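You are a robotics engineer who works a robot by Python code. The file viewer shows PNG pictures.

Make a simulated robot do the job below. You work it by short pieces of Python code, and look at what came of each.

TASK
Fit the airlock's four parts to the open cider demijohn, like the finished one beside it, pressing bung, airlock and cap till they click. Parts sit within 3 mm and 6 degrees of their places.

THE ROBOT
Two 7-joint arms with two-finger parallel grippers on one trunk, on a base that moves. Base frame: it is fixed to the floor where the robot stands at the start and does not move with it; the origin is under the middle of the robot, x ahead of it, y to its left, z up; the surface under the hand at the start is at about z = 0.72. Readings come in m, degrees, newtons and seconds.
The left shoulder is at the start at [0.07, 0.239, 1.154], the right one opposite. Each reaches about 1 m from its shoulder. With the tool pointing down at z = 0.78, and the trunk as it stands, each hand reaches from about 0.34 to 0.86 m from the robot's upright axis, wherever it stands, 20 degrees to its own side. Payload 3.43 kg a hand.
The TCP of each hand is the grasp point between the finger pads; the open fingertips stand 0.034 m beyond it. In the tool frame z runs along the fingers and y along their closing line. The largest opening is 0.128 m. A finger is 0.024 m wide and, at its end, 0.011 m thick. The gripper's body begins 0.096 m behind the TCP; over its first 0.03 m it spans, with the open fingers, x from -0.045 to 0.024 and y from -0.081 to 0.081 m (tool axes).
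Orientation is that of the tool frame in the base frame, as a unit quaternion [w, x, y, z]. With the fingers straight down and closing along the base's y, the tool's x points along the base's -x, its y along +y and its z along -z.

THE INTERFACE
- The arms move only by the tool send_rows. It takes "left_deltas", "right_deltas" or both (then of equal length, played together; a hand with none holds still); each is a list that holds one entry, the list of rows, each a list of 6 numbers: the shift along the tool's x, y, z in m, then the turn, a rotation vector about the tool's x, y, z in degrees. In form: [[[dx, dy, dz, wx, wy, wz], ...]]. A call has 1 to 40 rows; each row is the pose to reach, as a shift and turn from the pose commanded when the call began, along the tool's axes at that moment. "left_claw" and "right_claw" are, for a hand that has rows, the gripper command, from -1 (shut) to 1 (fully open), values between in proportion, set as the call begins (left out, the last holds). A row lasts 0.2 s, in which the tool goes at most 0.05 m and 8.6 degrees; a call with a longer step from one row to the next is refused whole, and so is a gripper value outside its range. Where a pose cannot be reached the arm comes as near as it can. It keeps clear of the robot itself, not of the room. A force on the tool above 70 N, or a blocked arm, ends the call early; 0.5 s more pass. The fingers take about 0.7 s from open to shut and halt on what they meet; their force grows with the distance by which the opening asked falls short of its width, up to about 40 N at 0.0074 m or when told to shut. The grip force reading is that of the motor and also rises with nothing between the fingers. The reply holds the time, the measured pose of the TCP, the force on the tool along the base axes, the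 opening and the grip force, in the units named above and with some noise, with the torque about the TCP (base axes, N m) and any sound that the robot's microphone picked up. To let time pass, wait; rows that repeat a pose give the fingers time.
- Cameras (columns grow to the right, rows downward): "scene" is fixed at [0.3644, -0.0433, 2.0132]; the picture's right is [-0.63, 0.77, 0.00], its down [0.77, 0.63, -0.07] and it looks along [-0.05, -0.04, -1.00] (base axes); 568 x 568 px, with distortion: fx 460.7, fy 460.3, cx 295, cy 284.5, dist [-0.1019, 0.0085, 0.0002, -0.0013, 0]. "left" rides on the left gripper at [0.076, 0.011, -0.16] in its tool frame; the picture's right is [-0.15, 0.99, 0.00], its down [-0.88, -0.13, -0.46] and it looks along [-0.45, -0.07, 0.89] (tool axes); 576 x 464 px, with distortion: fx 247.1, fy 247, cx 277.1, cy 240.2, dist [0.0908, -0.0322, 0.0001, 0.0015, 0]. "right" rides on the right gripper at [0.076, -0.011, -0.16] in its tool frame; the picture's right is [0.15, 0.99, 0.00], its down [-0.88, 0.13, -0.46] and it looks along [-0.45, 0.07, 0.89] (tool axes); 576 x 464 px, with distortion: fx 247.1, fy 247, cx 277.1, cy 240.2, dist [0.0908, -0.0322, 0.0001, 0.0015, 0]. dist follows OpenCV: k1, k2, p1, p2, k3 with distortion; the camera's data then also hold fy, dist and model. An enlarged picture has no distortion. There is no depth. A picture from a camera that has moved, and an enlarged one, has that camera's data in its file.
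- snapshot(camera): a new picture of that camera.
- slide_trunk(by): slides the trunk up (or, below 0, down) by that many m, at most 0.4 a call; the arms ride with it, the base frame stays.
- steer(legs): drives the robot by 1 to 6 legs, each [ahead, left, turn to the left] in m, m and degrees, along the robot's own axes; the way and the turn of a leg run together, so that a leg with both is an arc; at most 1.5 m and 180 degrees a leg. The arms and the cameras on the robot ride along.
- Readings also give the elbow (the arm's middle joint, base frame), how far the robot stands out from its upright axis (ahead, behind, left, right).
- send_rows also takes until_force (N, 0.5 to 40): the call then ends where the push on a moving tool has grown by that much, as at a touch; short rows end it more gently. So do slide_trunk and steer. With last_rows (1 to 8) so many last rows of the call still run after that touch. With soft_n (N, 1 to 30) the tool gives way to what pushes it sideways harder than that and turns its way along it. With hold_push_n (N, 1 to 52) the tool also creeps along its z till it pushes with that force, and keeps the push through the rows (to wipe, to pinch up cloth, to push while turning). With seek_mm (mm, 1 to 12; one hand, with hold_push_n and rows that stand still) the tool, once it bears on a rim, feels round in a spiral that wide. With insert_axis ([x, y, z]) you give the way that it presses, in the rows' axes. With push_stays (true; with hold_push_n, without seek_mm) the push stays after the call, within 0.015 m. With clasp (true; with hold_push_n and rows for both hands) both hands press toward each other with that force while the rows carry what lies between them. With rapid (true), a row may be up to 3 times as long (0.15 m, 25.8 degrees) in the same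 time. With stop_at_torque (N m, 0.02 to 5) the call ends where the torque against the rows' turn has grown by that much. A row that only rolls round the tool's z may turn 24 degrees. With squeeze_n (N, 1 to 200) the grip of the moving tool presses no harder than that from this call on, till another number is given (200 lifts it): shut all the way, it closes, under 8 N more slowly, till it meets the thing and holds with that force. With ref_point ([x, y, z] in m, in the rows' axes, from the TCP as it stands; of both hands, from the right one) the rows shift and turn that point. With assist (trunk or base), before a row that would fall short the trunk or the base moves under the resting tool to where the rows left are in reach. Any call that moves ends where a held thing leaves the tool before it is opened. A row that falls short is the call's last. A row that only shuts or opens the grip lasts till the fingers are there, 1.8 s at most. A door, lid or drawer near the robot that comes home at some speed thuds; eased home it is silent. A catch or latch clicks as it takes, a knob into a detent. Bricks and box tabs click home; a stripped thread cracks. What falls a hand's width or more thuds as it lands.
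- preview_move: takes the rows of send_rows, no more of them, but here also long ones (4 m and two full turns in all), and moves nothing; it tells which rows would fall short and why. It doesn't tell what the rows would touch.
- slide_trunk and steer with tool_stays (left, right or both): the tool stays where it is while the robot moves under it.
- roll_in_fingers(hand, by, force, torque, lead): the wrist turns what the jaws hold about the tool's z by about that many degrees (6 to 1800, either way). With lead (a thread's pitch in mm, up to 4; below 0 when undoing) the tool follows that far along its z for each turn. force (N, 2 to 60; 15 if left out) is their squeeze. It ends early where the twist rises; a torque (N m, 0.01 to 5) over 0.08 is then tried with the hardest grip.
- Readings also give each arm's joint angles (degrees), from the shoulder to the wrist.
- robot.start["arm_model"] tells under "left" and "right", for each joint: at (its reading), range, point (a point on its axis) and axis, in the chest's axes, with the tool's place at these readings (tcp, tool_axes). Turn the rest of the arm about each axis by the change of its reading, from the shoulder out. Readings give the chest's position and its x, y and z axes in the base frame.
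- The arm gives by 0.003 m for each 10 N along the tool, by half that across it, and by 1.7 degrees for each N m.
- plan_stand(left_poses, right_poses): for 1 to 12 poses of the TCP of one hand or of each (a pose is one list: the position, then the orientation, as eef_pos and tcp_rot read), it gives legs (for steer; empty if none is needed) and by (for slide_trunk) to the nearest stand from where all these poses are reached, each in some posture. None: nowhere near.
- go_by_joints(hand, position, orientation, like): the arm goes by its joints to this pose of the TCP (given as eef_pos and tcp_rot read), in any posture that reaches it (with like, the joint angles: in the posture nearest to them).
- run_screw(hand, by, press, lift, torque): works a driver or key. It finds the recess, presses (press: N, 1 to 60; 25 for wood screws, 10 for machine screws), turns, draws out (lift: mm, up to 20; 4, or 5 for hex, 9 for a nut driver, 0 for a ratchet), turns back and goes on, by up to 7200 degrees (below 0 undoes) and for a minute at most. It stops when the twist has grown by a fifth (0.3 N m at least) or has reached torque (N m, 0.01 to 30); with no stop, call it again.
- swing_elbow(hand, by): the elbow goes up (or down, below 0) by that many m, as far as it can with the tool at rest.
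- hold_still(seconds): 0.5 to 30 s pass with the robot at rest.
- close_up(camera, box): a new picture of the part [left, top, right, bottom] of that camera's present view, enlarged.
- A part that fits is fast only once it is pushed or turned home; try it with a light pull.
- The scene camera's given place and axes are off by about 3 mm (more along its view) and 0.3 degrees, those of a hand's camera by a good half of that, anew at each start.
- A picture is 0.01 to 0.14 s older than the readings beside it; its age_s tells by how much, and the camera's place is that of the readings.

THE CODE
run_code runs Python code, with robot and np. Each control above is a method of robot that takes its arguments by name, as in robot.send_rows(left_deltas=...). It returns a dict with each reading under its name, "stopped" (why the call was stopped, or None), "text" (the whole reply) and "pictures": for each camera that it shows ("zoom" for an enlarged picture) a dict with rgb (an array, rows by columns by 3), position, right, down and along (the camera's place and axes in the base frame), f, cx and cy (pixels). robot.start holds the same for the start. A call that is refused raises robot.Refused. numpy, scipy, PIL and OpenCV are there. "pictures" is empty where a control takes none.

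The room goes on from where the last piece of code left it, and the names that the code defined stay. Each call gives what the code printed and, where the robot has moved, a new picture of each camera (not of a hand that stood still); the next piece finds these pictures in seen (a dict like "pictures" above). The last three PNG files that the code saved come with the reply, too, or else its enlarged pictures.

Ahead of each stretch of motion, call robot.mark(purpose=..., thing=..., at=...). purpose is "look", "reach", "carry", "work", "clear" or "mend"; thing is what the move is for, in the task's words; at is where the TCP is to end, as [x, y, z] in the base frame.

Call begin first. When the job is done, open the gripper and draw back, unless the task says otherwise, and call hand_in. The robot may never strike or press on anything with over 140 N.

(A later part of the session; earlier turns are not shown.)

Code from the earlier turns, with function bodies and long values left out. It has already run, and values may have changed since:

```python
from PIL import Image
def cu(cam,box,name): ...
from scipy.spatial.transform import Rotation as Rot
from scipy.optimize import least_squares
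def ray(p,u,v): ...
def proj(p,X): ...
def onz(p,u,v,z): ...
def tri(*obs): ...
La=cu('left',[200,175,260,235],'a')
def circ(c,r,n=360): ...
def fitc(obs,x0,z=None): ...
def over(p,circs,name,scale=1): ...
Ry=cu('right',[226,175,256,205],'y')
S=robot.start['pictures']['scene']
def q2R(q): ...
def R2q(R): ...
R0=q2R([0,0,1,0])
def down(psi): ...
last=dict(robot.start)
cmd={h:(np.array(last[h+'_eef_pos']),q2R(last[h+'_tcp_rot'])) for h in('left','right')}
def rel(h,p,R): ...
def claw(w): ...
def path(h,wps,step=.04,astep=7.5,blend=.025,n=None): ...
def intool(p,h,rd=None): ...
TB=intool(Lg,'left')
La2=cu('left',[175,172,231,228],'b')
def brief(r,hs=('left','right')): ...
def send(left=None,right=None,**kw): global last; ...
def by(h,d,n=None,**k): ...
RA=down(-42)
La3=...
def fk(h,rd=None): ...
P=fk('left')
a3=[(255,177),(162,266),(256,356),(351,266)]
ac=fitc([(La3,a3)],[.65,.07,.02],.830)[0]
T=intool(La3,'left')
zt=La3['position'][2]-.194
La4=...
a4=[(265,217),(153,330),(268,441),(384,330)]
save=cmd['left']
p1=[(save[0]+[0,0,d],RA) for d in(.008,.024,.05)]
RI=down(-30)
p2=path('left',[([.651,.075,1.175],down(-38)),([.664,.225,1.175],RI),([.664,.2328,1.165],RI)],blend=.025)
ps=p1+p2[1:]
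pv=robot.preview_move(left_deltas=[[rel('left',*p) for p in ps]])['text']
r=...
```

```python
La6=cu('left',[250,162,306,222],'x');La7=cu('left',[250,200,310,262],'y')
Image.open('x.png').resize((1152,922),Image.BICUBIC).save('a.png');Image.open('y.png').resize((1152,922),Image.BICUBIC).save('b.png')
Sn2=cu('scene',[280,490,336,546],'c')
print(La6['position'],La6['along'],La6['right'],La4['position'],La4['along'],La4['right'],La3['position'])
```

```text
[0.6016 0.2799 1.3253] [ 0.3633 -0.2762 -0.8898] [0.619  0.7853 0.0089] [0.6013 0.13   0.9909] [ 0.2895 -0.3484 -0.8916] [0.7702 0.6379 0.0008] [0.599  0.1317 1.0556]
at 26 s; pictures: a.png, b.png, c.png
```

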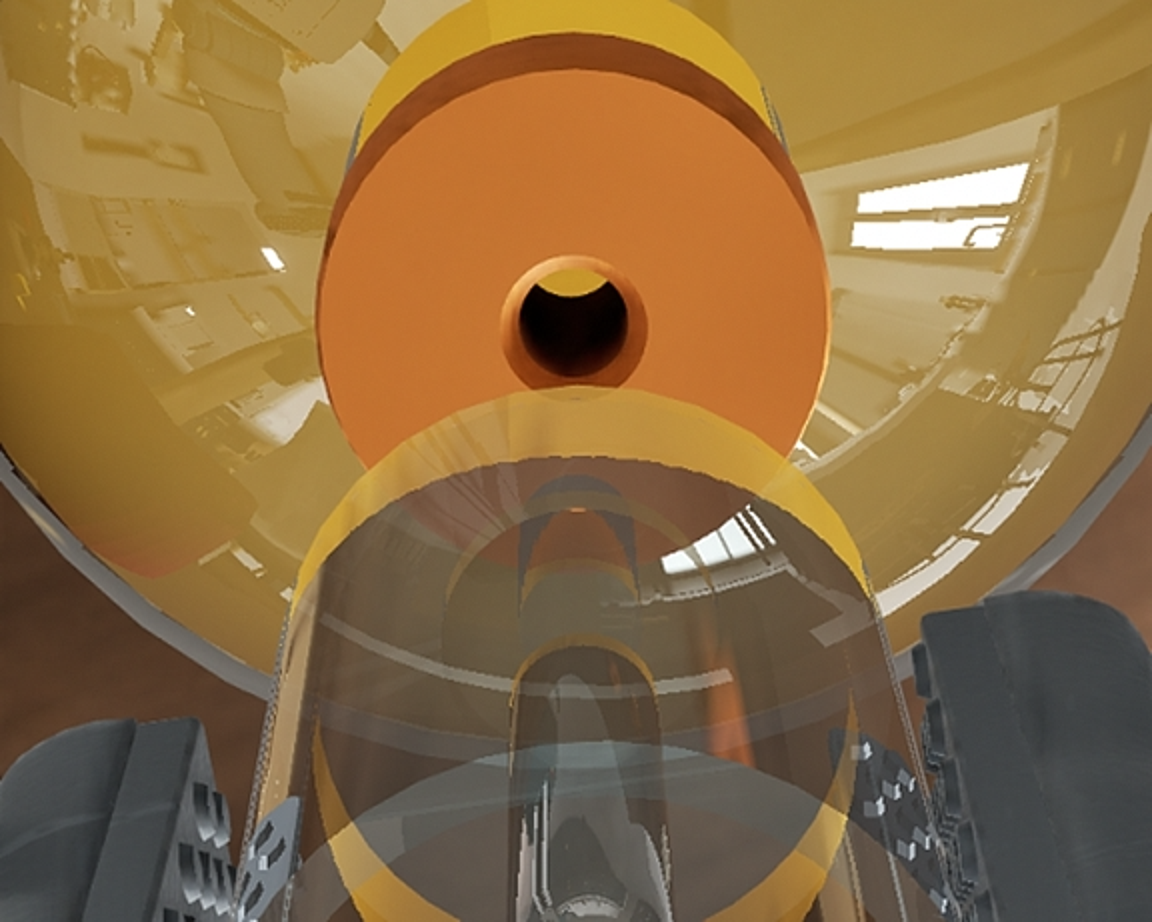

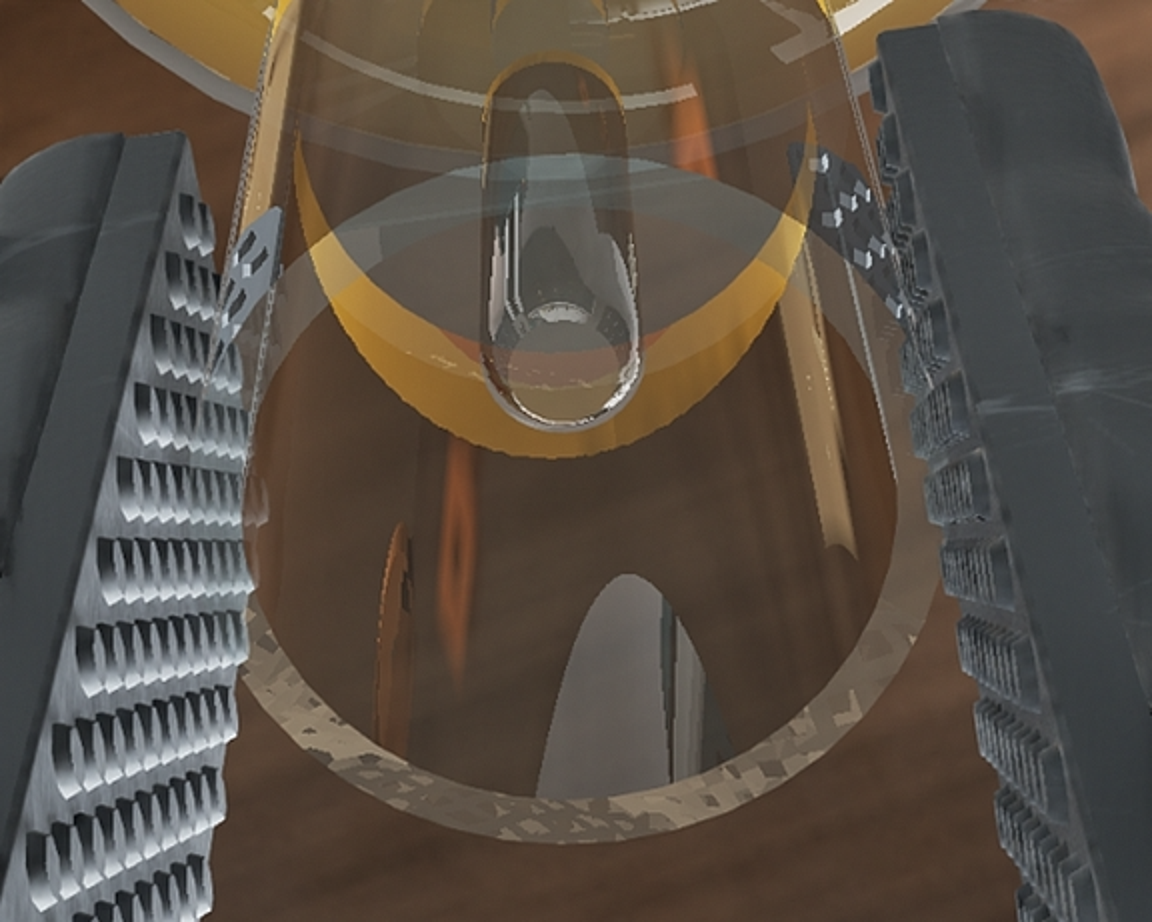

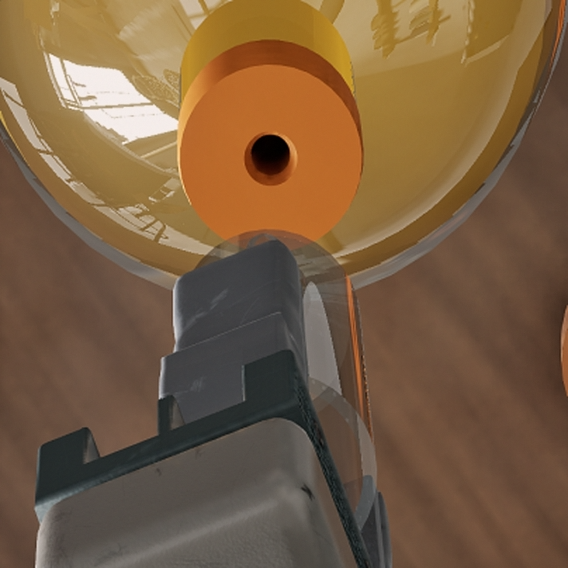

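```python
h2=lambda L:[((u+.5)/2-.5,(v+.5)/2-.5) for u,v in L]
def fitr(obs,x0,r):
    def res(x):
        return np.array([np.hypot(*(onz(p,u,v,x[2])[:2]-x[:2]))-r for p,pts in obs for u,v in pts])*1000
    s=least_squares(res,x0);return s.x,np.round(np.sqrt(np.mean(s.fun**2)),2)
rim=h2([(562,153),(565,844),(915,645),(250,690),(790,212),(330,230)])
base=h2([(578,386),(350,490),(300,585),(860,560),(790,465)])
print('rim',fitr([(La7,rim)],[.664,.233,1.16],.0188),fitc([(La7,rim)],[.664,.233,.019],1.162))
print('base',fitr([(La6,base)],[.664,.233,1.10],.0183),fitc([(La6,base)],[.664,.233,.019],1.096),fitc([(La6,base)],[.664,.233,.019],1.1))
bt=h2([(573,68),(319,320),(830,320),(365,465),(790,455)])
print('bung',fitr([(La6,bt)],[.664,.233,1.02],.0204),fitc([(La6,bt)],[.664,.233,.019],1.019),onz(La6,*h2([(574,327)])[0],1.019))
print('tube',onz(La7,*h2([(563,360)])[0],1.141))
for z in (1.06,1.07,1.08,1.09): print(z,'tip',onz(La6,*h2([(577,522)])[0],z),'collar',fitc([(La6,h2([(577,492),(441,630),(718,630)]))],[.664,.233,.01],z))
print('scene hole',onz(Sn2,271,159,1.018))
print(fitc([(La3,a3),(La4,a4)],[.65,.07,.02,.83]),fitr([(La3,a3)],[.65,.07,.83],.0188))
```

```text
rim (array([0.6654, 0.2337, 1.1629]), np.float64(0.03)) (array([0.6658, 0.2335, 0.0189]), np.float64(0.03))
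base (array([0.6654, 0.2337, 1.1014]), np.float64(0.08)) (array([0.667 , 0.2326, 0.0187]), np.float64(0.08)) (array([0.6658, 0.2335, 0.0184]), np.float64(0.08))
bung (array([0.665 , 0.2347, 1.02  ]), np.float64(0.04)) (array([0.6652, 0.2345, 0.0205]), np.float64(0.04)) [0.665  0.2346 1.019 ]
tube [0.6664 0.233  1.141 ]
1.06 tip [0.6677 0.2322 1.06  ] collar (array([0.6739, 0.2275, 0.01  ]), np.float64(0.0))
1.07 tip [0.6652 0.234  1.07  ] collar (array([0.6712, 0.2295, 0.0096]), np.float64(0.0))
1.08 tip [0.6627 0.2358 1.08  ] collar (array([0.6685, 0.2314, 0.0092]), np.float64(0.0))
1.09 tip [0.6602 0.2376 1.09  ] collar (array([0.6657, 0.2334, 0.0089]), np.float64(0.0))
scene hole [0.6643 0.2349 1.018 ]
(array([0.6514, 0.0725, 0.0181, 0.8323]), np.float64(0.89)) (array([0.6514, 0.0711, 0.829 ]), np.float64(0.05))
at 26 s; pictures: none, as the robot has not moved
```

```python
robot.mark(purpose='carry',thing='airlock',at=[.663,.234,1.10])
r=send(left=by('left',[-.0012,.0012,-.039],n=4))
La6=cu('left',[245,165,315,225],'x');Image.open('x.png').resize((1152,922),Image.BICUBIC).save('a.png');Rh=cu('right',[540,345,576,381],'b')
```

```text
STOP: None
t: 27.9
left_eef_pos: [0.6617, 0.2342, 1.1262]
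left_tcp_rot: [0.002, 0.257, 0.966, 0.004]
left_wrist_force: [-0.3, 1.2, -0.3]
left_torque: [-0.01, -0.02, -0.02]
left_grip_width: 0.0366
left_grip_force: 30.9
left_joint angles: [110.6, 34.9, -91.4, 82.1, -75.0, 102.4, -161.2]
trunk travel left (down, up): [-0.634, 0.306]
robot x, y, heading: [0.0011, 0.0009, -0.1]
at 28 s; pictures: scene, left, x.png, a.png, b.png
```

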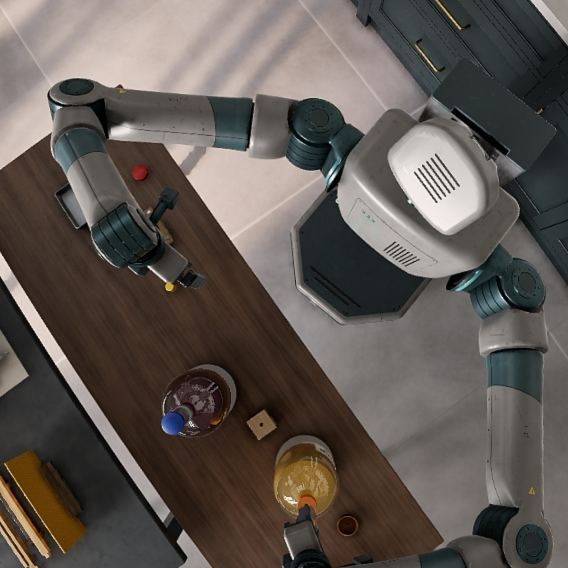

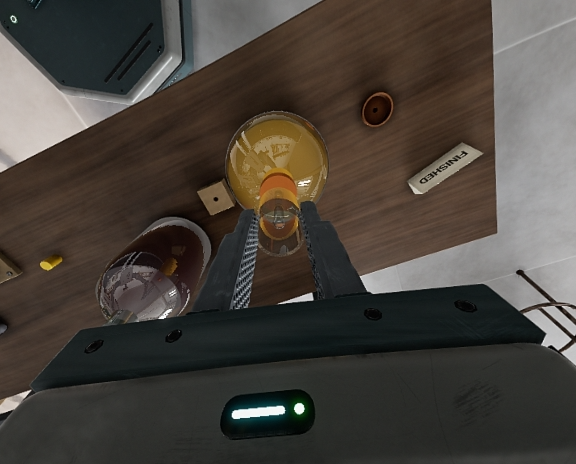

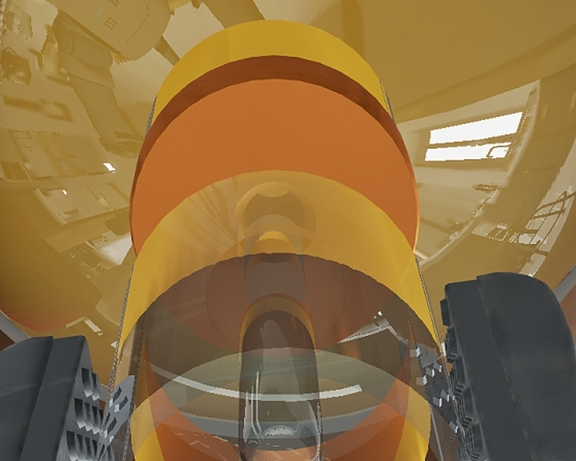

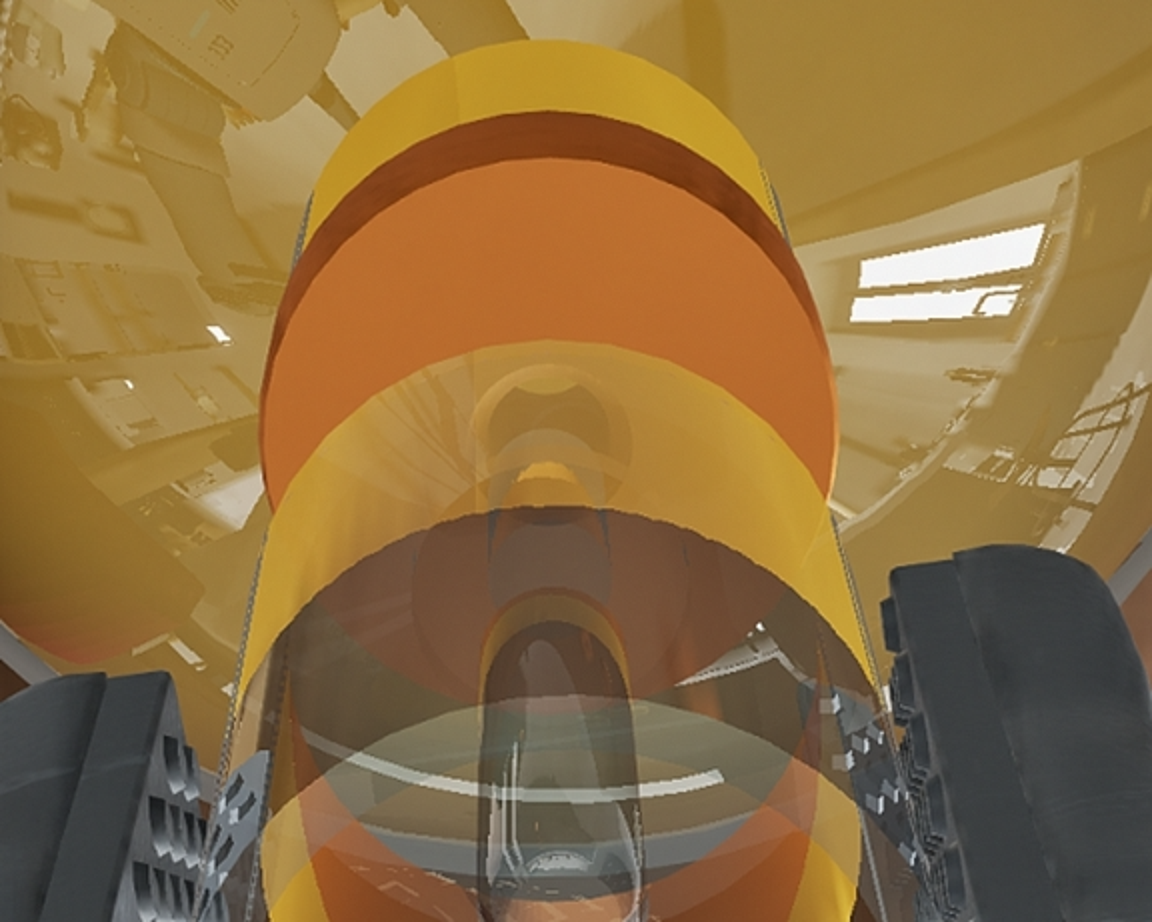

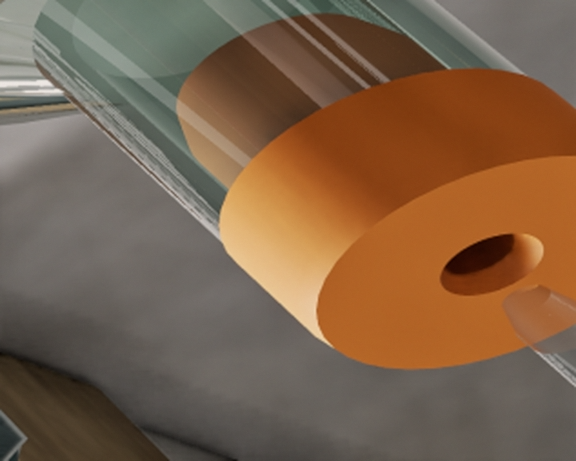

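```python
H=tri((La6,*h2([(551,444)])[0]),(Rh,492,264));Tp=tri((La6,*h2([(547,472)])[0]),(Rh,527,300))
print(H,Tp,Tp[0]-H[0])
```

```text
(array([0.6641, 0.2342, 1.0163]), [0.0018, 0.0018]) (array([0.6643, 0.2336, 1.0215]), [0.0018, 0.0018]) [ 0.0002 -0.0006  0.0052]
at 28 s; pictures: none, as the robot has not moved
```

```python
robot.mark(purpose='carry',thing='airlock',at=[.662,.2345,1.096])
r=send(left=by('left',[0,.0004,-.034],n=8),until_force=7)
La6=cu('left',[245,165,315,225],'a');Rh=cu('right',[540,345,576,381],'b')
```

```text
STOP: stopped in row 8 (left hand): the force on the tool changed by as much as was asked; the commanded pose now lies on the row's line, as far along as the tool got
t: 30.3
left_eef_pos: [0.6632, 0.2343, 1.0984]
left_tcp_rot: [-0.001, 0.258, 0.966, 0.002]
left_wrist_force: [-1.5, -0.5, 0.5]
left_torque: [-0.04, 0.09, -0.02]
left_grip_width: 0.0366
left_grip_force: 31.0
left_joint angles: [108.2, 35.7, -91.6, 84.2, -76.5, 100.4, -160.5]
trunk travel left (down, up): [-0.634, 0.306]
robot x, y, heading: [0.0011, 0.0009, -0.1]
heard: snap
stopped in row 8 (left hand): the force on the tool changed by as much as was asked; the commanded pose now lies on the row's line, as far along as the tool got
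at 30 s; pictures: scene, left, a.png, b.png
```

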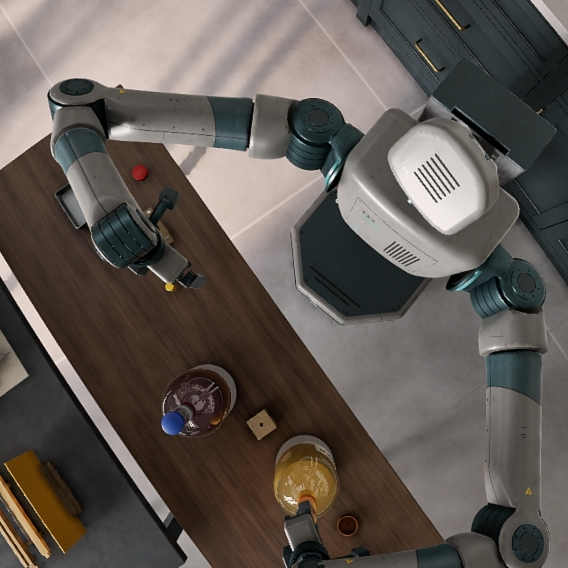

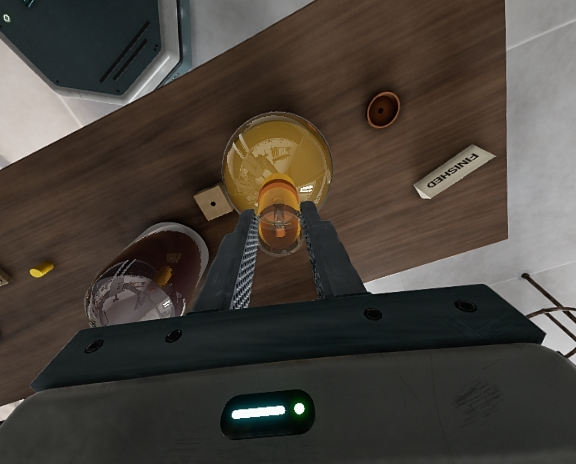

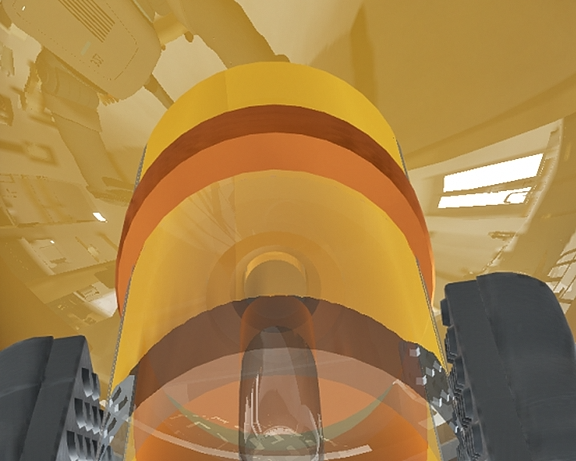

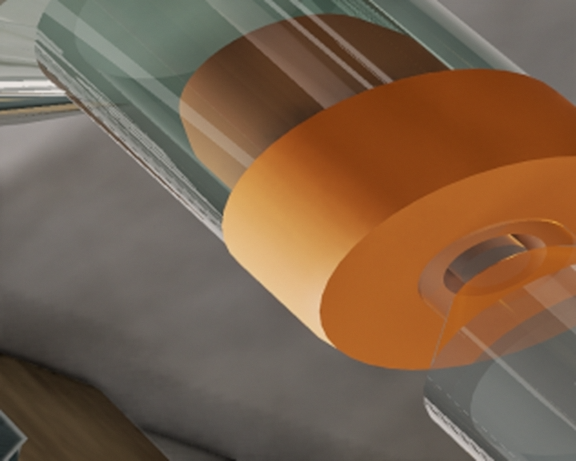

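```python
robot.mark(purpose='work',thing='airlock',at=[.663,.234,1.099])
r=send(left=by('left',[0,0,.0028],n=2))
print(fitr([(La6,[(275,133),(118,290),(434,290),(180,175),(375,172)])],[.664,.233,1.02],.0204))
```

```text
STOP: None
t: 30.7
left_eef_pos: [0.6633, 0.2344, 1.0985]
left_tcp_rot: [-0.001, 0.258, 0.966, 0.002]
left_wrist_force: [-0.7, -1.8, -4.3]
left_torque: [-0.03, -0.05, -0.02]
left_grip_width: 0.0366
left_grip_force: 30.7
left_joint angles: [108.2, 35.8, -91.6, 84.2, -76.5, 100.5, -160.5]
trunk travel left (down, up): [-0.634, 0.306]
robot x, y, heading: [0.0011, 0.0009, -0.1]
(array([0.6652, 0.234 , 1.02  ]), np.float64(0.36))
at 31 s; pictures: scene
```

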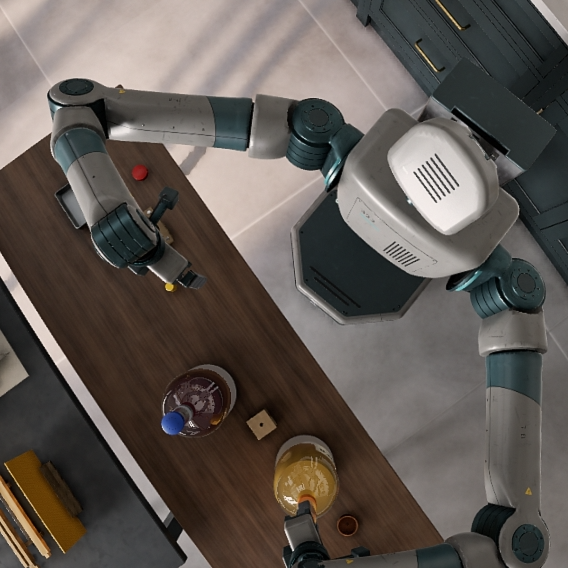

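```python
print([onz(S,*uv,0) for uv in [(362,25),(425,95),(520,235),(560,280)]], [onz(S,*uv,.25) for uv in [(293,232),(300,290),(340,323),(398,315)]])
def virt(p,R,th,dx=0,dy=0):
    Z=Rot.from_euler('z',-th,degrees=True); return Z.apply(np.array(p)-[dx,dy,0]),Z*R
for th in(18,24):
  for psi in (20,45):
    W=[([.522,-.365,.86],down(10)),([.522,-.365,.775],down(10)),([.52,-.25,1.17],down(20)),([.665,.235,1.18],down(psi)),([.665,.235,1.11],down(psi)),([.665,.235,1.18],down(psi)),([.5,-.2,1.15],down(20)),([.33,-.65,.85],down(-15)),([.33,-.65,.755],down(-15))]
    print(th,psi,robot.preview_move(right_deltas=[[rel('right',*virt(p,R,th)) for p,R in W]])['text'])
CT={'left':intool(robot.start['pictures']['left'],'left',robot.start),'right':intool(robot.start['pictures']['right'],'right',robot.start)}
def pix(h,p,R,X): return proj(CT[h],R.inv().apply(np.atleast_2d(X)-p))
for p in([.52,.22,1.16],[.56,.2,1.16],[.5,.2,1.14]):
  for psi,t in((-35,0),(-40,25),(-45,35),(-50,35)):
    R=Rot.from_euler('z',psi,degrees=True)*Rot.from_euler('y',-t,degrees=True)*R0
    pw,Rw=virt(p,R,-22)
    print(p,psi,t,pw,pix('left',pw,Rw,[[.665,.235,1.02],[.665,.235,1.12]]).round().ravel(),robot.preview_move(left_deltas=[[rel('left',[.663,.234,1.16],RI),rel('left',p,R)]])['text'][:110])
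```

```text
[array([-0.9004, -0.6644,  0.    ]), array([-0.8081, -0.221 ,  0.    ]), array([-0.5643,  0.5182,  0.    ]), array([-0.5224,  0.791 ,  0.    ])] [array([ 0.1171, -0.2551,  0.25  ]), array([ 0.2745, -0.092 ,  0.25  ]), array([0.2758, 0.1064, 0.25  ]), array([0.1109, 0.2609, 0.25  ])]
18 20 every row is in reach
18 45 every row is in reach
24 20 every row is in reach
24 45 every row is in reach
[0.52, 0.22, 1.16] -35 0 [0.3997 0.3988 1.16  ] [245. 357. 236. 423.] every row is in reach
[0.52, 0.22, 1.16] -40 25 [0.3997 0.3988 1.16  ] [256. 279. 257. 329.] every row is in reach
[0.52, 0.22, 1.16] -45 35 [0.3997 0.3988 1.16  ] [266. 250. 270. 298.] every row is in reach
[0.52, 0.22, 1.16] -50 35 [0.3997 0.3988 1.16  ] [279. 249. 284. 296.] every row is in reach
[0.56, 0.2, 1.16] -35 0 [0.4443 0.3952 1.16  ] [236. 339. 224. 403.] every row is in reach
[0.56, 0.2, 1.16] -40 25 [0.4443 0.3952 1.16  ] [247. 268. 246. 321.] every row is in reach
[0.56, 0.2, 1.16] -45 35 [0.4443 0.3952 1.16  ] [256. 242. 258. 292.] every row is in reach
[0.56, 0.2, 1.16] -50 35 [0.4443 0.3952 1.16  ] [268. 241. 272. 291.] every row is in reach
[0.5, 0.2, 1.14] -35 0 [0.3887 0.3727 1.14  ] [260. 368. 256. 441.] every row is in reach
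[0.5, 0.2, 1.14] -40 25 [0.3887 0.3727 1.14  ] [271. 287. 273. 339.] every row is in reach
[0.5, 0.2, 1.14] -45 35 [0.3887 0.3727 1.14  ] [281. 257. 286. 307.] every row is in reach
[0.5, 0.2, 1.14] -50 35 [0.3887 0.3727 1.14  ] [294. 256. 300. 305.] every row is in reach
at 31 s; pictures: scene
```

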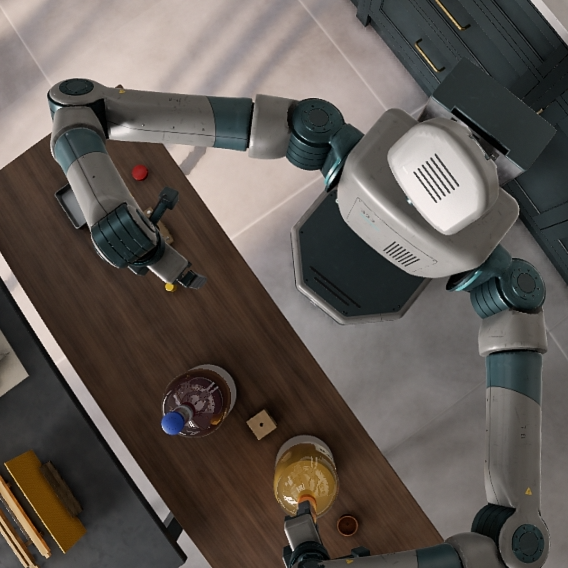

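```python
RP=Rot.from_euler('z',-50,degrees=True)*Rot.from_euler('y',-35,degrees=True)*R0
robot.mark(purpose='clear',thing='airlock',at=[.58,.21,1.18])
r=send(left=by('left',[0,0,-.001],n=1),left_claw=claw(.11))
ps=path('left',[([.663,.234,1.17],down(-32)),([.58,.21,1.18],RP)],blend=.018)
print(np.array([p for p,_ in ps]))
pv=robot.preview_move(left_deltas=[[rel('left',*p) for p in ps]])['text'];print(pv)
if 'every row' in pv and r['left_grip_width']>.07:
    r=send(left=ps)
    robot.mark(purpose='reach',thing='float',at=[.522,-.365,.78])
    last=robot.steer(legs=[[0,0,20]]);brief(last)
    cmd={h:(np.array(last[h+'_eef_pos']),q2R(last[h+'_tcp_rot'])) for h in('left','right')}
```

```text
STOP: None
t: 31.9
left_eef_pos: [0.6616, 0.2342, 1.0997]
left_tcp_rot: [-0.001, 0.258, 0.966, 0.002]
left_wrist_force: [0.2, -0.5, -1.2]
left_torque: [-0.01, -0.01, -0.01]
left_grip_width: 0.11
left_grip_force: 0.0
left_joint angles: [108.3, 35.8, -91.5, 84.2, -76.5, 100.7, -160.5]
trunk travel left (down, up): [-0.634, 0.306]
robot x, y, heading: [0.0011, 0.0009, -0.1]
[[0.6632 0.2342 1.116 ]
 [0.6627 0.234  1.1468]
 [0.6555 0.2318 1.1693]
 [0.6404 0.2275 1.1727]
 [0.6247 0.2229 1.1746]
 [0.609  0.2184 1.1765]
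 [0.5933 0.2139 1.1784]
 [0.5839 0.2111 1.1795]
 [0.58   0.21   1.18  ]]
every row is in reach
STOP: None
t: 34.2
left_eef_pos: [0.5804, 0.2098, 1.1797]
left_tcp_rot: [0.272, 0.404, 0.865, -0.124]
left_wrist_force: [0.1, -0.3, -0.6]
left_torque: [0.01, 0.0, -0.01]
left_grip_width: 0.11
left_grip_force: 0.0
left_joint angles: [107.7, 55.8, -76.3, 113.9, -76.4, 77.2, -167.3]
trunk travel left (down, up): [-0.634, 0.306]
robot x, y, heading: [0.0011, 0.0009, -0.1]
t: 35.5
left_eef_pos: [0.4726, 0.3964, 1.1783]
left_tcp_rot: [0.291, 0.248, 0.921, -0.078]
left_wrist_force: [-0.5, 0.9, 0.0]
left_torque: [-0.06, -0.04, 0.01]
left_grip_width: 0.11
left_grip_force: 0.0
left_joint angles: [107.6, 55.9, -76.2, 113.9, -76.3, 77.1, -167.4]
right_eef_pos: [0.5048, -0.1296, 1.1511]
right_tcp_rot: [-0.002, -0.173, 0.985, 0.0]
right_wrist_force: [-0.5, 0.7, -0.1]
right_torque: [-0.04, -0.04, -0.03]
right_grip_width: 0.1281
right_grip_force: 0.1
right_joint angles: [104.2, 55.8, -64.9, 122.8, -61.0, 115.2, -104.5]
trunk travel left (down, up): [-0.633, 0.307]
robot x, y, heading: [0.0027, -0.0004, 20.0]
at 35 s; pictures: scene, right, left
```

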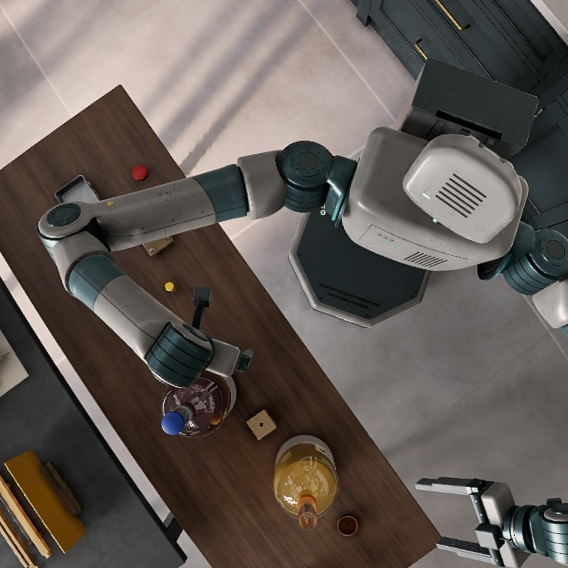

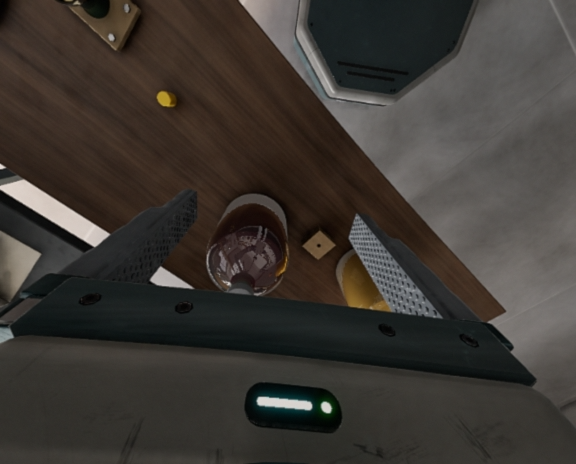

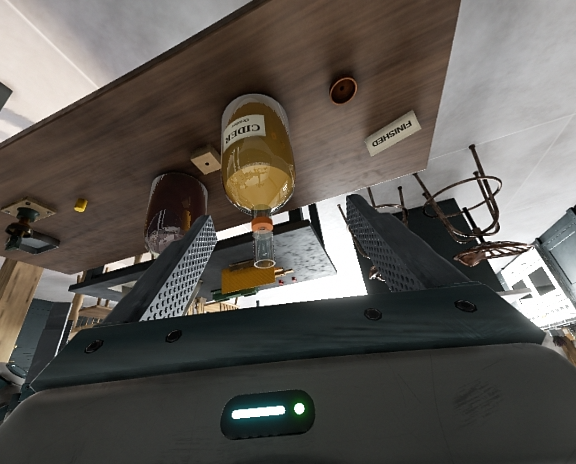

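```python
Ls=cu('left',[223,205,303,285],'a');Ry2=cu('right',[151,84,181,114],'x');Lv=cu('left',[0,180,100,260],'y');Sy2=cu('scene',[155,272,185,302],'z')
im=Image.new('RGB',(576*3,568));[im.paste(Image.open(n+'.png'),(576*i,0)) for i,n in enumerate('xyz')];Image.open('a.png').save('a2.png');im.save('b.png')
Sn3=cu('scene',[286,492,330,536],'c')
print('valve top',tri((robot.start['pictures']['right'],155,146),(seen['left'],14,235)))
```

```text
valve top (array([ 0.4408, -0.5205,  0.8183]), [0.004, 0.004])
at 35 s; pictures: a2.png, b.png, c.png
```

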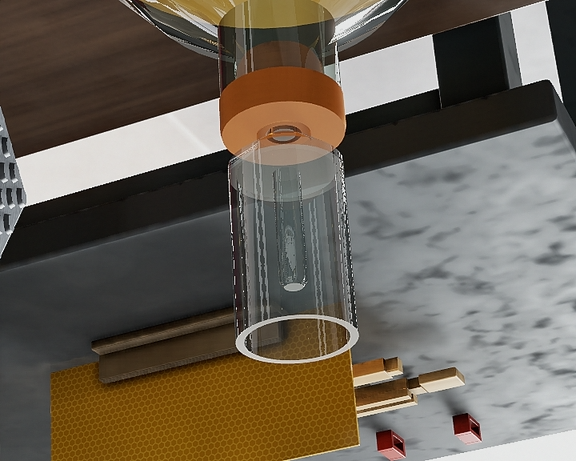

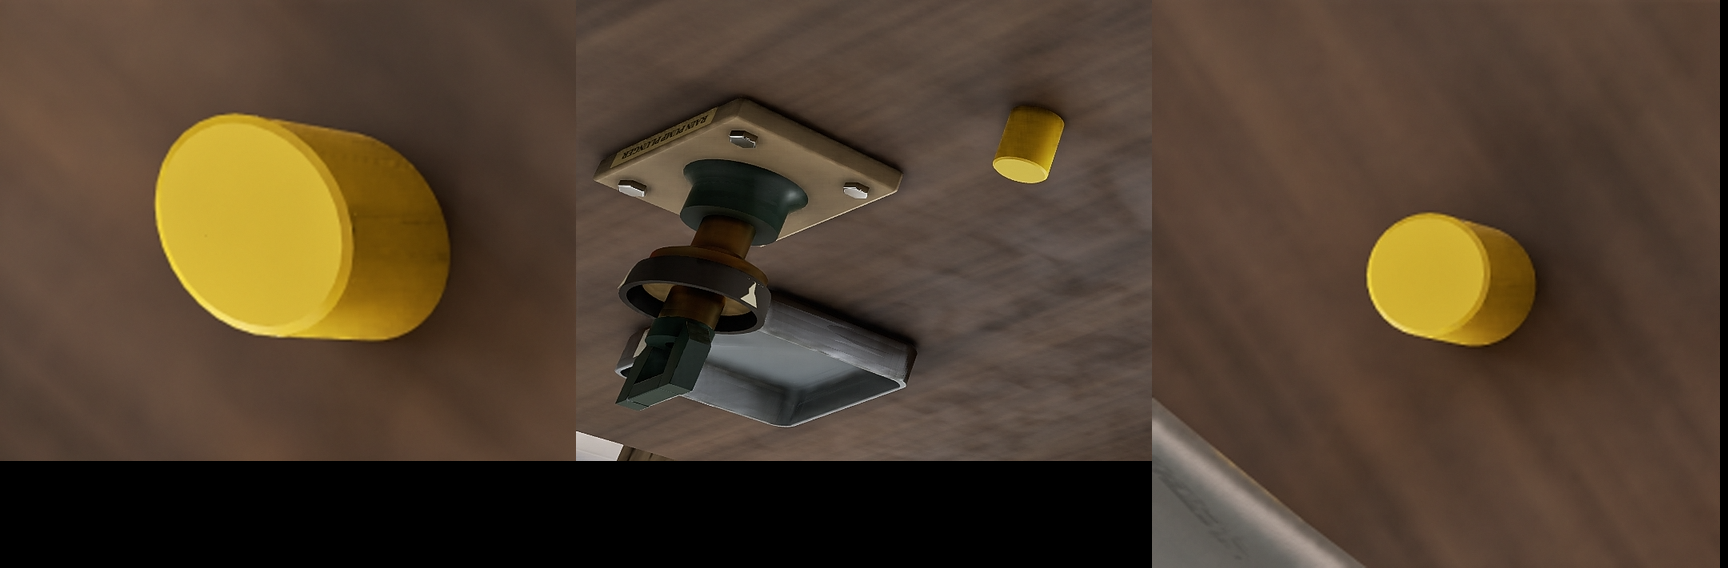

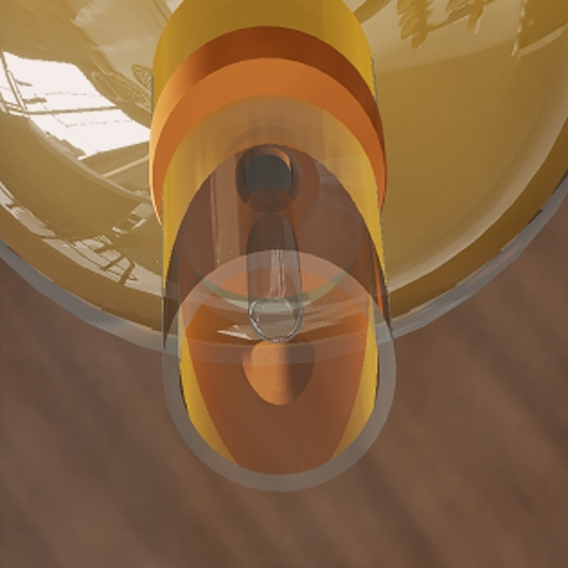

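```python
print(tri((Ry,286,248),(Ry2,250,223)),tri((Ry,286,248),(Ry2,250,223),(Lv,1021-576,170),(Sy2,275,275)))
print('plunger top',tri((robot.start['pictures']['right'],137,143),(Lv,640-576,402)))
RF=down(10)
ps=path('right',[([.515,-.33,1.05],down(12)),([.523,-.365,.83],RF)],blend=.045)
pv=robot.preview_move(right_deltas=[[rel('right',*p) for p in ps]])['text'];print(pv)
if 'every row' in pv:
    robot.mark(purpose='reach',thing='float',at=[.523,-.365,.778])
    r=send(right=ps,right_claw=claw(.05))
    Ry3=cu('right',[215,160,335,256],'a')
```

```text
(array([ 0.5232, -0.3663,  0.7567]), [0.0001, 0.0001]) (array([ 0.5236, -0.3655,  0.7542]), [0.001, 0.0016, 0.003, 0.0039])
plunger top (array([ 0.4392, -0.5301,  0.8621]), [0.0022, 0.0022])
every row is in reach
STOP: None
t: 39.5
right_eef_pos: [0.5246, -0.3666, 0.8311]
right_tcp_rot: [-0.001, -0.089, 0.996, 0.0]
right_wrist_force: [-0.7, 0.4, 0.3]
right_torque: [0.01, 0.01, -0.05]
right_grip_width: 0.0507
right_grip_force: 0.1
right_joint angles: [79.3, 94.3, -95.0, 125.2, -98.7, 76.7, -138.3]
trunk travel left (down, up): [-0.633, 0.307]
robot x, y, heading: [0.0027, -0.0004, 20.0]
at 40 s; pictures: scene, right, a.png
```

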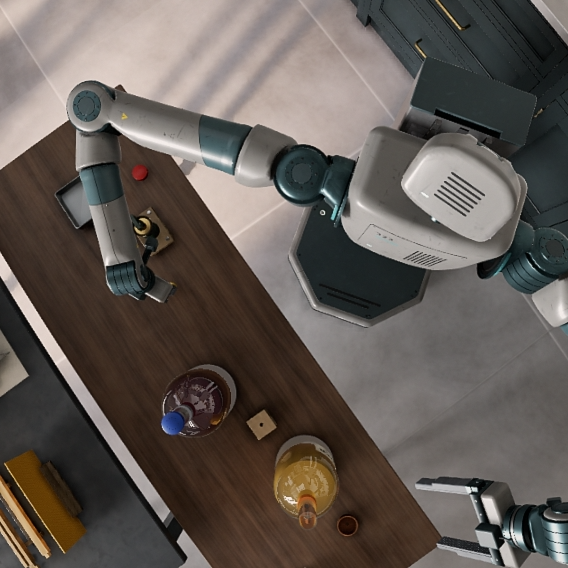

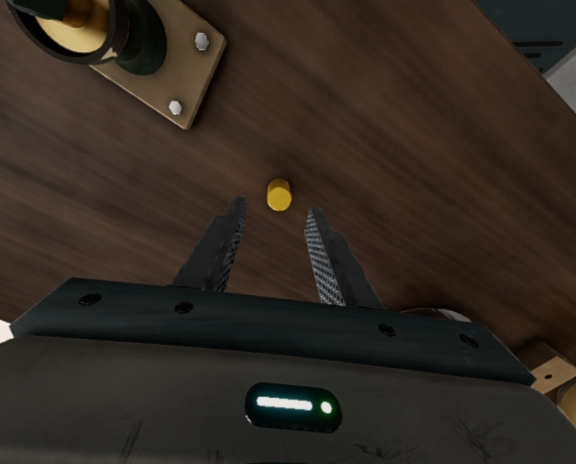

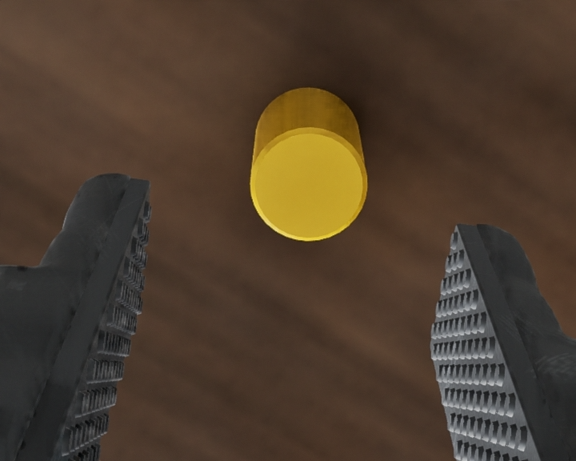

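```python
print(tri((Ry,286,248),(Ry2,250,223),(Ry3,308.7,186.5)))
for z in(.753,.755,.757): 
    print(z,onz(Ry3,308.7,186.5,z),fitc([(Ry3,[(308,127),(250,184),(368,185),(309,241)])],[.523,-.365,.012],z-.0012))
for z in (.718,.72,.722):print(fitc([(Ry3,[(308,87),(256,133),(360,133),(272,101),(343,101)])],[.523,-.365,.012],z))
zt=Ry3['position'][2]-.194
F=[onz(Ry3,*uv,zt) for uv in[(149,180),(143,300),(457,225),(430,345)]];print(F,np.mean(F,0))
print(Ry3['position'],Ry3['position']+RF.apply([-.076,.011,.194]))
print('rim',fitc([(Ls,[(236,341),(359,335),(297,314),(298,364)]),(Sn3,[(279,252),(162,372),(396,372),(279,492)])],[.665,.235,.019,1.094]), 'inner',fitc([(Sn3,[(179,372),(379,372),(279,475),(279,269)])],[.665,.235,.019],1.094))
```

```text
(array([ 0.523 , -0.3667,  0.7548]), [0.0007, 0.0007, 0.0013])
0.753 [ 0.5221 -0.3665  0.753 ] (array([ 0.5222, -0.3664,  0.0122]), np.float64(0.0))
0.755 [ 0.5215 -0.3667  0.755 ] (array([ 0.5216, -0.3666,  0.0121]), np.float64(0.0))
0.757 [ 0.5209 -0.3669  0.757 ] (array([ 0.521 , -0.3668,  0.012 ]), np.float64(0.0))
(array([ 0.522 , -0.3665,  0.0121]), np.float64(0.06))
(array([ 0.5215, -0.3667,  0.0121]), np.float64(0.06))
(array([ 0.5209, -0.3669,  0.012 ]), np.float64(0.06))
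[array([ 0.5166, -0.3971,  0.7966]), array([ 0.538 , -0.3923,  0.7966]), array([ 0.5075, -0.3451,  0.7966]), array([ 0.5301, -0.3412,  0.7966])] [ 0.523  -0.3689  0.7966]
[ 0.4512 -0.3927  0.9906] [ 0.5241 -0.3687  0.7966]
rim (array([0.664 , 0.2341, 0.0191, 1.0945]), np.float64(0.29)) inner (array([0.6641, 0.2342, 0.0162]), np.float64(0.03))
at 40 s; pictures: none, as the robot has not moved
```

```python
robot.mark(purpose='reach',thing='float',at=[.5217,-.363,.779])
r=send(right=path('right',[([.5217,-.3632,.779],RF)],n=4))
if not r['stopped']:
    r=send(right=[cmd['right']],right_claw=-1,squeeze_n=14)
    Ry4=cu('right',[235,180,315,244],'a');Lv2=cu('left',[62,190,102,222],'b')
```

```text
STOP: None
t: 40.8
right_eef_pos: [0.5222, -0.3656, 0.7809]
right_tcp_rot: [-0.001, -0.089, 0.996, 0.0]
right_wrist_force: [0.1, -0.5, -0.1]
right_torque: [0.01, -0.01, -0.02]
right_grip_width: 0.0507
right_grip_force: 0.0
right_joint angles: [74.2, 92.0, -98.7, 123.4, -103.7, 69.4, -136.3]
trunk travel left (down, up): [-0.633, 0.307]
robot x, y, heading: [0.0027, -0.0004, 20.0]
STOP: None
t: 43.4
right_eef_pos: [0.522, -0.3657, 0.7808]
right_tcp_rot: [0.0, -0.089, 0.996, 0.001]
right_wrist_force: [-1.0, -0.2, 0.3]
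right_mean force: [0.16, -0.12, 0.11]
right_torque: [0.04, -0.01, -0.03]
right_grip_width: 0.0228
right_grip_force: 10.8
right_joint angles: [74.0, 92.1, -98.5, 123.4, -103.7, 69.0, -136.4]
trunk travel left (down, up): [-0.633, 0.307]
robot x, y, heading: [0.0027, -0.0004, 20.0]
at 43 s; pictures: scene, right, a.png, b.png
```

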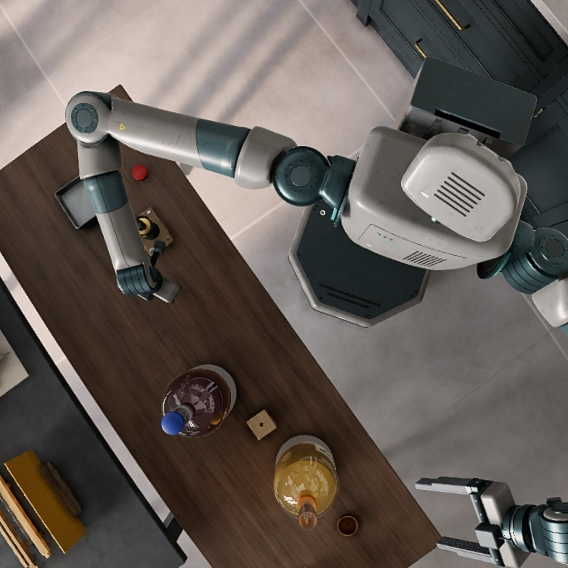

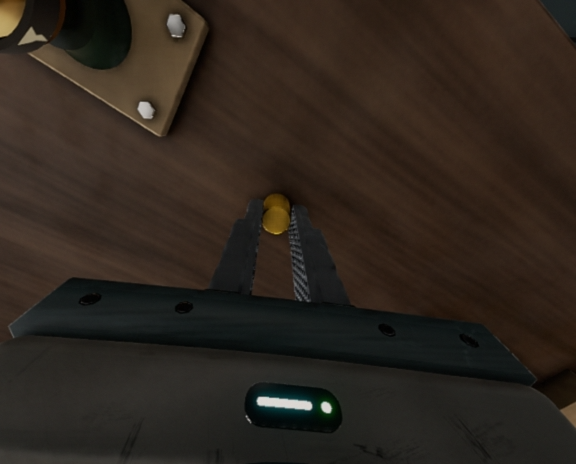

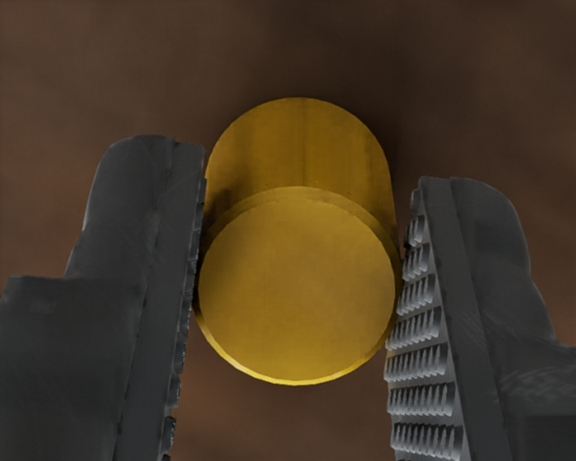

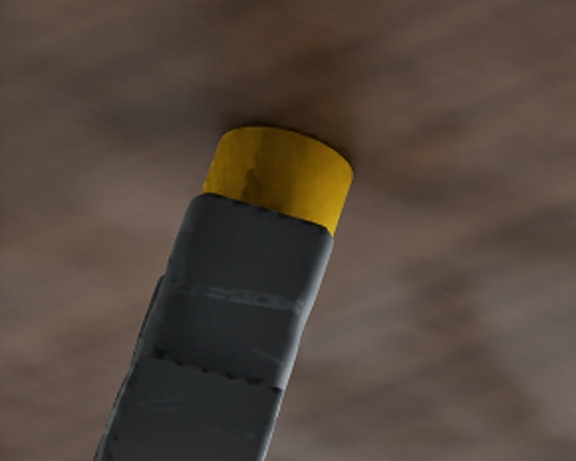

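```python
ft=onz(Ry4,297,289,.755);print(ft,Ry4['position'],fitc([(Ry4,[(298,97),(208,165),(388,165),(240,116),(355,116)])],[.523,-.365,.012],.72))
dzF=Ry4['position'][2]-.755
RQ=down(35)
ps=path('right',[([.518,-.36,.98],down(12)),([.52,-.17,1.19],down(20)),([.60,.10,1.195],down(30)),([.664,.234,1.18],RQ)],blend=.05,step=.044)
pv=robot.preview_move(right_deltas=[[rel('right',*p) for p in ps]])['text'];print(pv,len(ps))
if 'every row' in pv:
    robot.mark(purpose='carry',thing='float',at=[.664,.234,1.132])
    r=send(right=ps)
    Ry5=cu('right',[235,172,315,240],'a');Ls=cu('left',[228,228,308,300],'b')
```

```text
[ 0.5227 -0.3666  0.755 ] [ 0.4498 -0.3909  0.939 ] (array([ 0.523 , -0.3663,  0.0119]), np.float64(0.02))
every row is in reach 23
STOP: None
t: 49.2
right_eef_pos: [0.6633, 0.2315, 1.1825]
right_tcp_rot: [0.001, -0.301, 0.954, -0.002]
right_wrist_force: [-0.3, 0.4, 0.7]
right_torque: [-0.05, -0.01, 0.0]
right_grip_width: 0.0228
right_grip_force: 11.5
right_joint angles: [114.1, 4.1, -92.4, 51.9, -70.7, 104.0, -145.3]
trunk travel left (down, up): [-0.633, 0.307]
robot x, y, heading: [0.0027, -0.0004, 20.0]
at 49 s; pictures: scene, right, a.png, b.png
```

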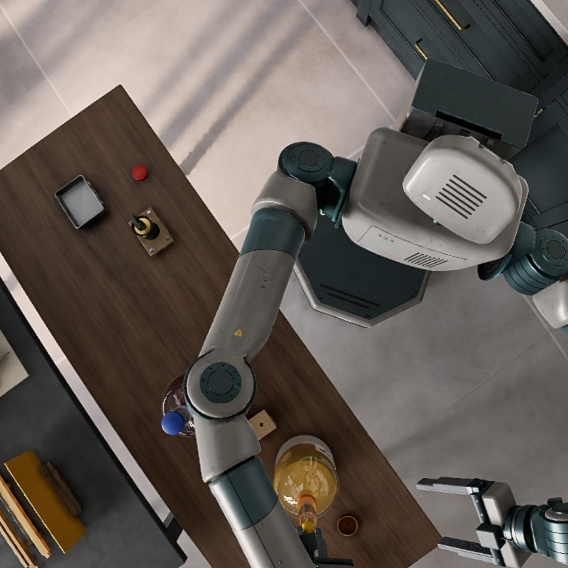

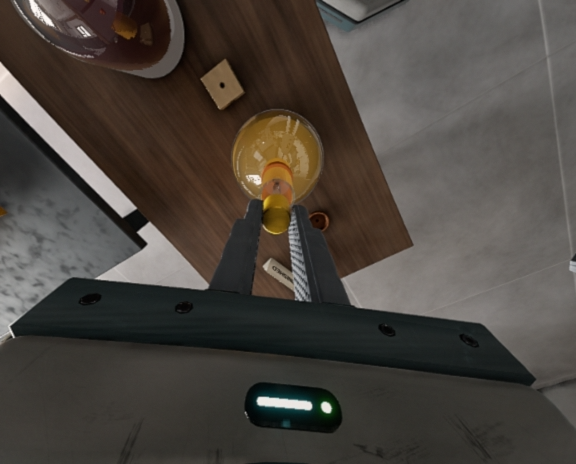

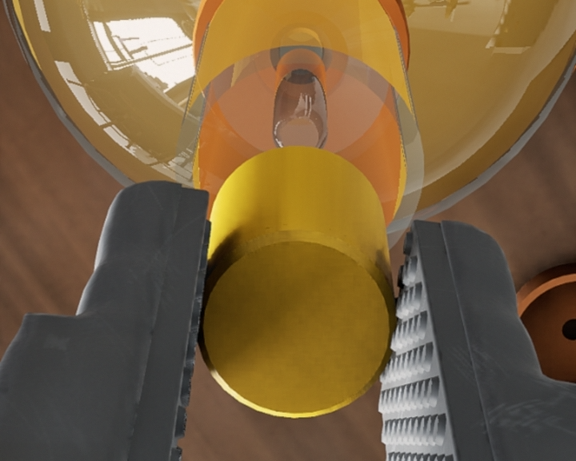

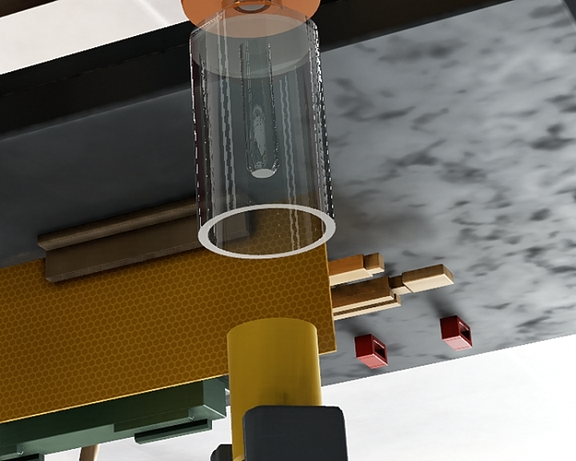

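```python
rimR=[(300,46),(179,160),(424,160),(412,215),(385,78),(215,78)]
rimL=[(198,233),(336,228),(266,204),(267,259)]
fbR=[(298,146),(207,220),(389,220),(236,168),(358,168)]
fbL=[(272,318),(228,338),(318,335),(240,325),(305,323)]
print('R rim',fitr([(Ry5,rimR)],[.664,.234,1.09],.0189),'R float',fitr([(Ry5,fbR)],[.664,.234,1.12],.012), onz(Ry5,297,331,Ry5['position'][2]-dzF))
A=fitr([(Ry5,rimR),(Ls,rimL)],[.664,.234,1.09],.0189);B=fitr([(Ry5,fbR),(Ls,fbL)],[.664,.234,1.12],.012);print(A,B,A[0]-B[0])
print('L',fitr([(Ls,rimL)],[.664,.234,1.09],.0189),fitr([(Ls,fbL)],[.664,.234,1.12],.012))
print(tri((Ry5,300,131),(Ls,263,172)),fk('right'))
```

```text
R rim (array([0.6638, 0.2314, 1.0893]), np.float64(0.09)) R float (array([0.6608, 0.2282, 1.1324]), np.float64(0.04)) [0.663  0.2304 1.157 ]
(array([0.6645, 0.2318, 1.0932]), np.float64(1.25)) (array([0.6644, 0.2317, 1.1226]), np.float64(1.51)) [ 0.0001  0.0001 -0.0294]
L (array([0.6599, 0.2379, 1.0963]), np.float64(0.12)) (array([0.6591, 0.238 , 1.1255]), np.float64(0.56))
(array([0.6645, 0.2317, 1.074 ]), [0.0021, 0.0021]) [[ 0.1222 -0.1276  1.1534]
 [ 0.1482 -0.1992  1.1535]
 [ 0.2613 -0.1676  1.2059]
 [ 0.5165 -0.0627  1.3276]
 [ 0.5806  0.0221  1.3644]
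 [ 0.6575  0.2304  1.4198]
 [ 0.6578  0.2304  1.3648]
 [ 0.659   0.2301  1.1838]]
at 49 s; pictures: none, as the robot has not moved
```

```python
robot.mark(purpose='carry',thing='float',at=[.664,.232,1.129])
r=send(right=by('right',[.0002,0,-.052],n=8),until_force=3)
Ry5=cu('right',[235,172,315,240],'a');Ls=cu('left',[228,228,308,300],'b')
```

```text
STOP: None
t: 51.9
right_eef_pos: [0.6627, 0.2328, 1.1287]
right_tcp_rot: [0.001, -0.301, 0.954, -0.002]
right_wrist_force: [-0.3, 0.2, -0.2]
right_torque: [-0.02, 0.02, -0.03]
right_grip_width: 0.0228
right_grip_force: 11.3
right_joint angles: [110.4, 6.4, -93.2, 58.6, -72.5, 99.6, -141.9]
trunk travel left (down, up): [-0.633, 0.307]
robot x, y, heading: [0.0027, -0.0004, 20.0]
at 52 s; pictures: scene, right, a.png, b.png
```

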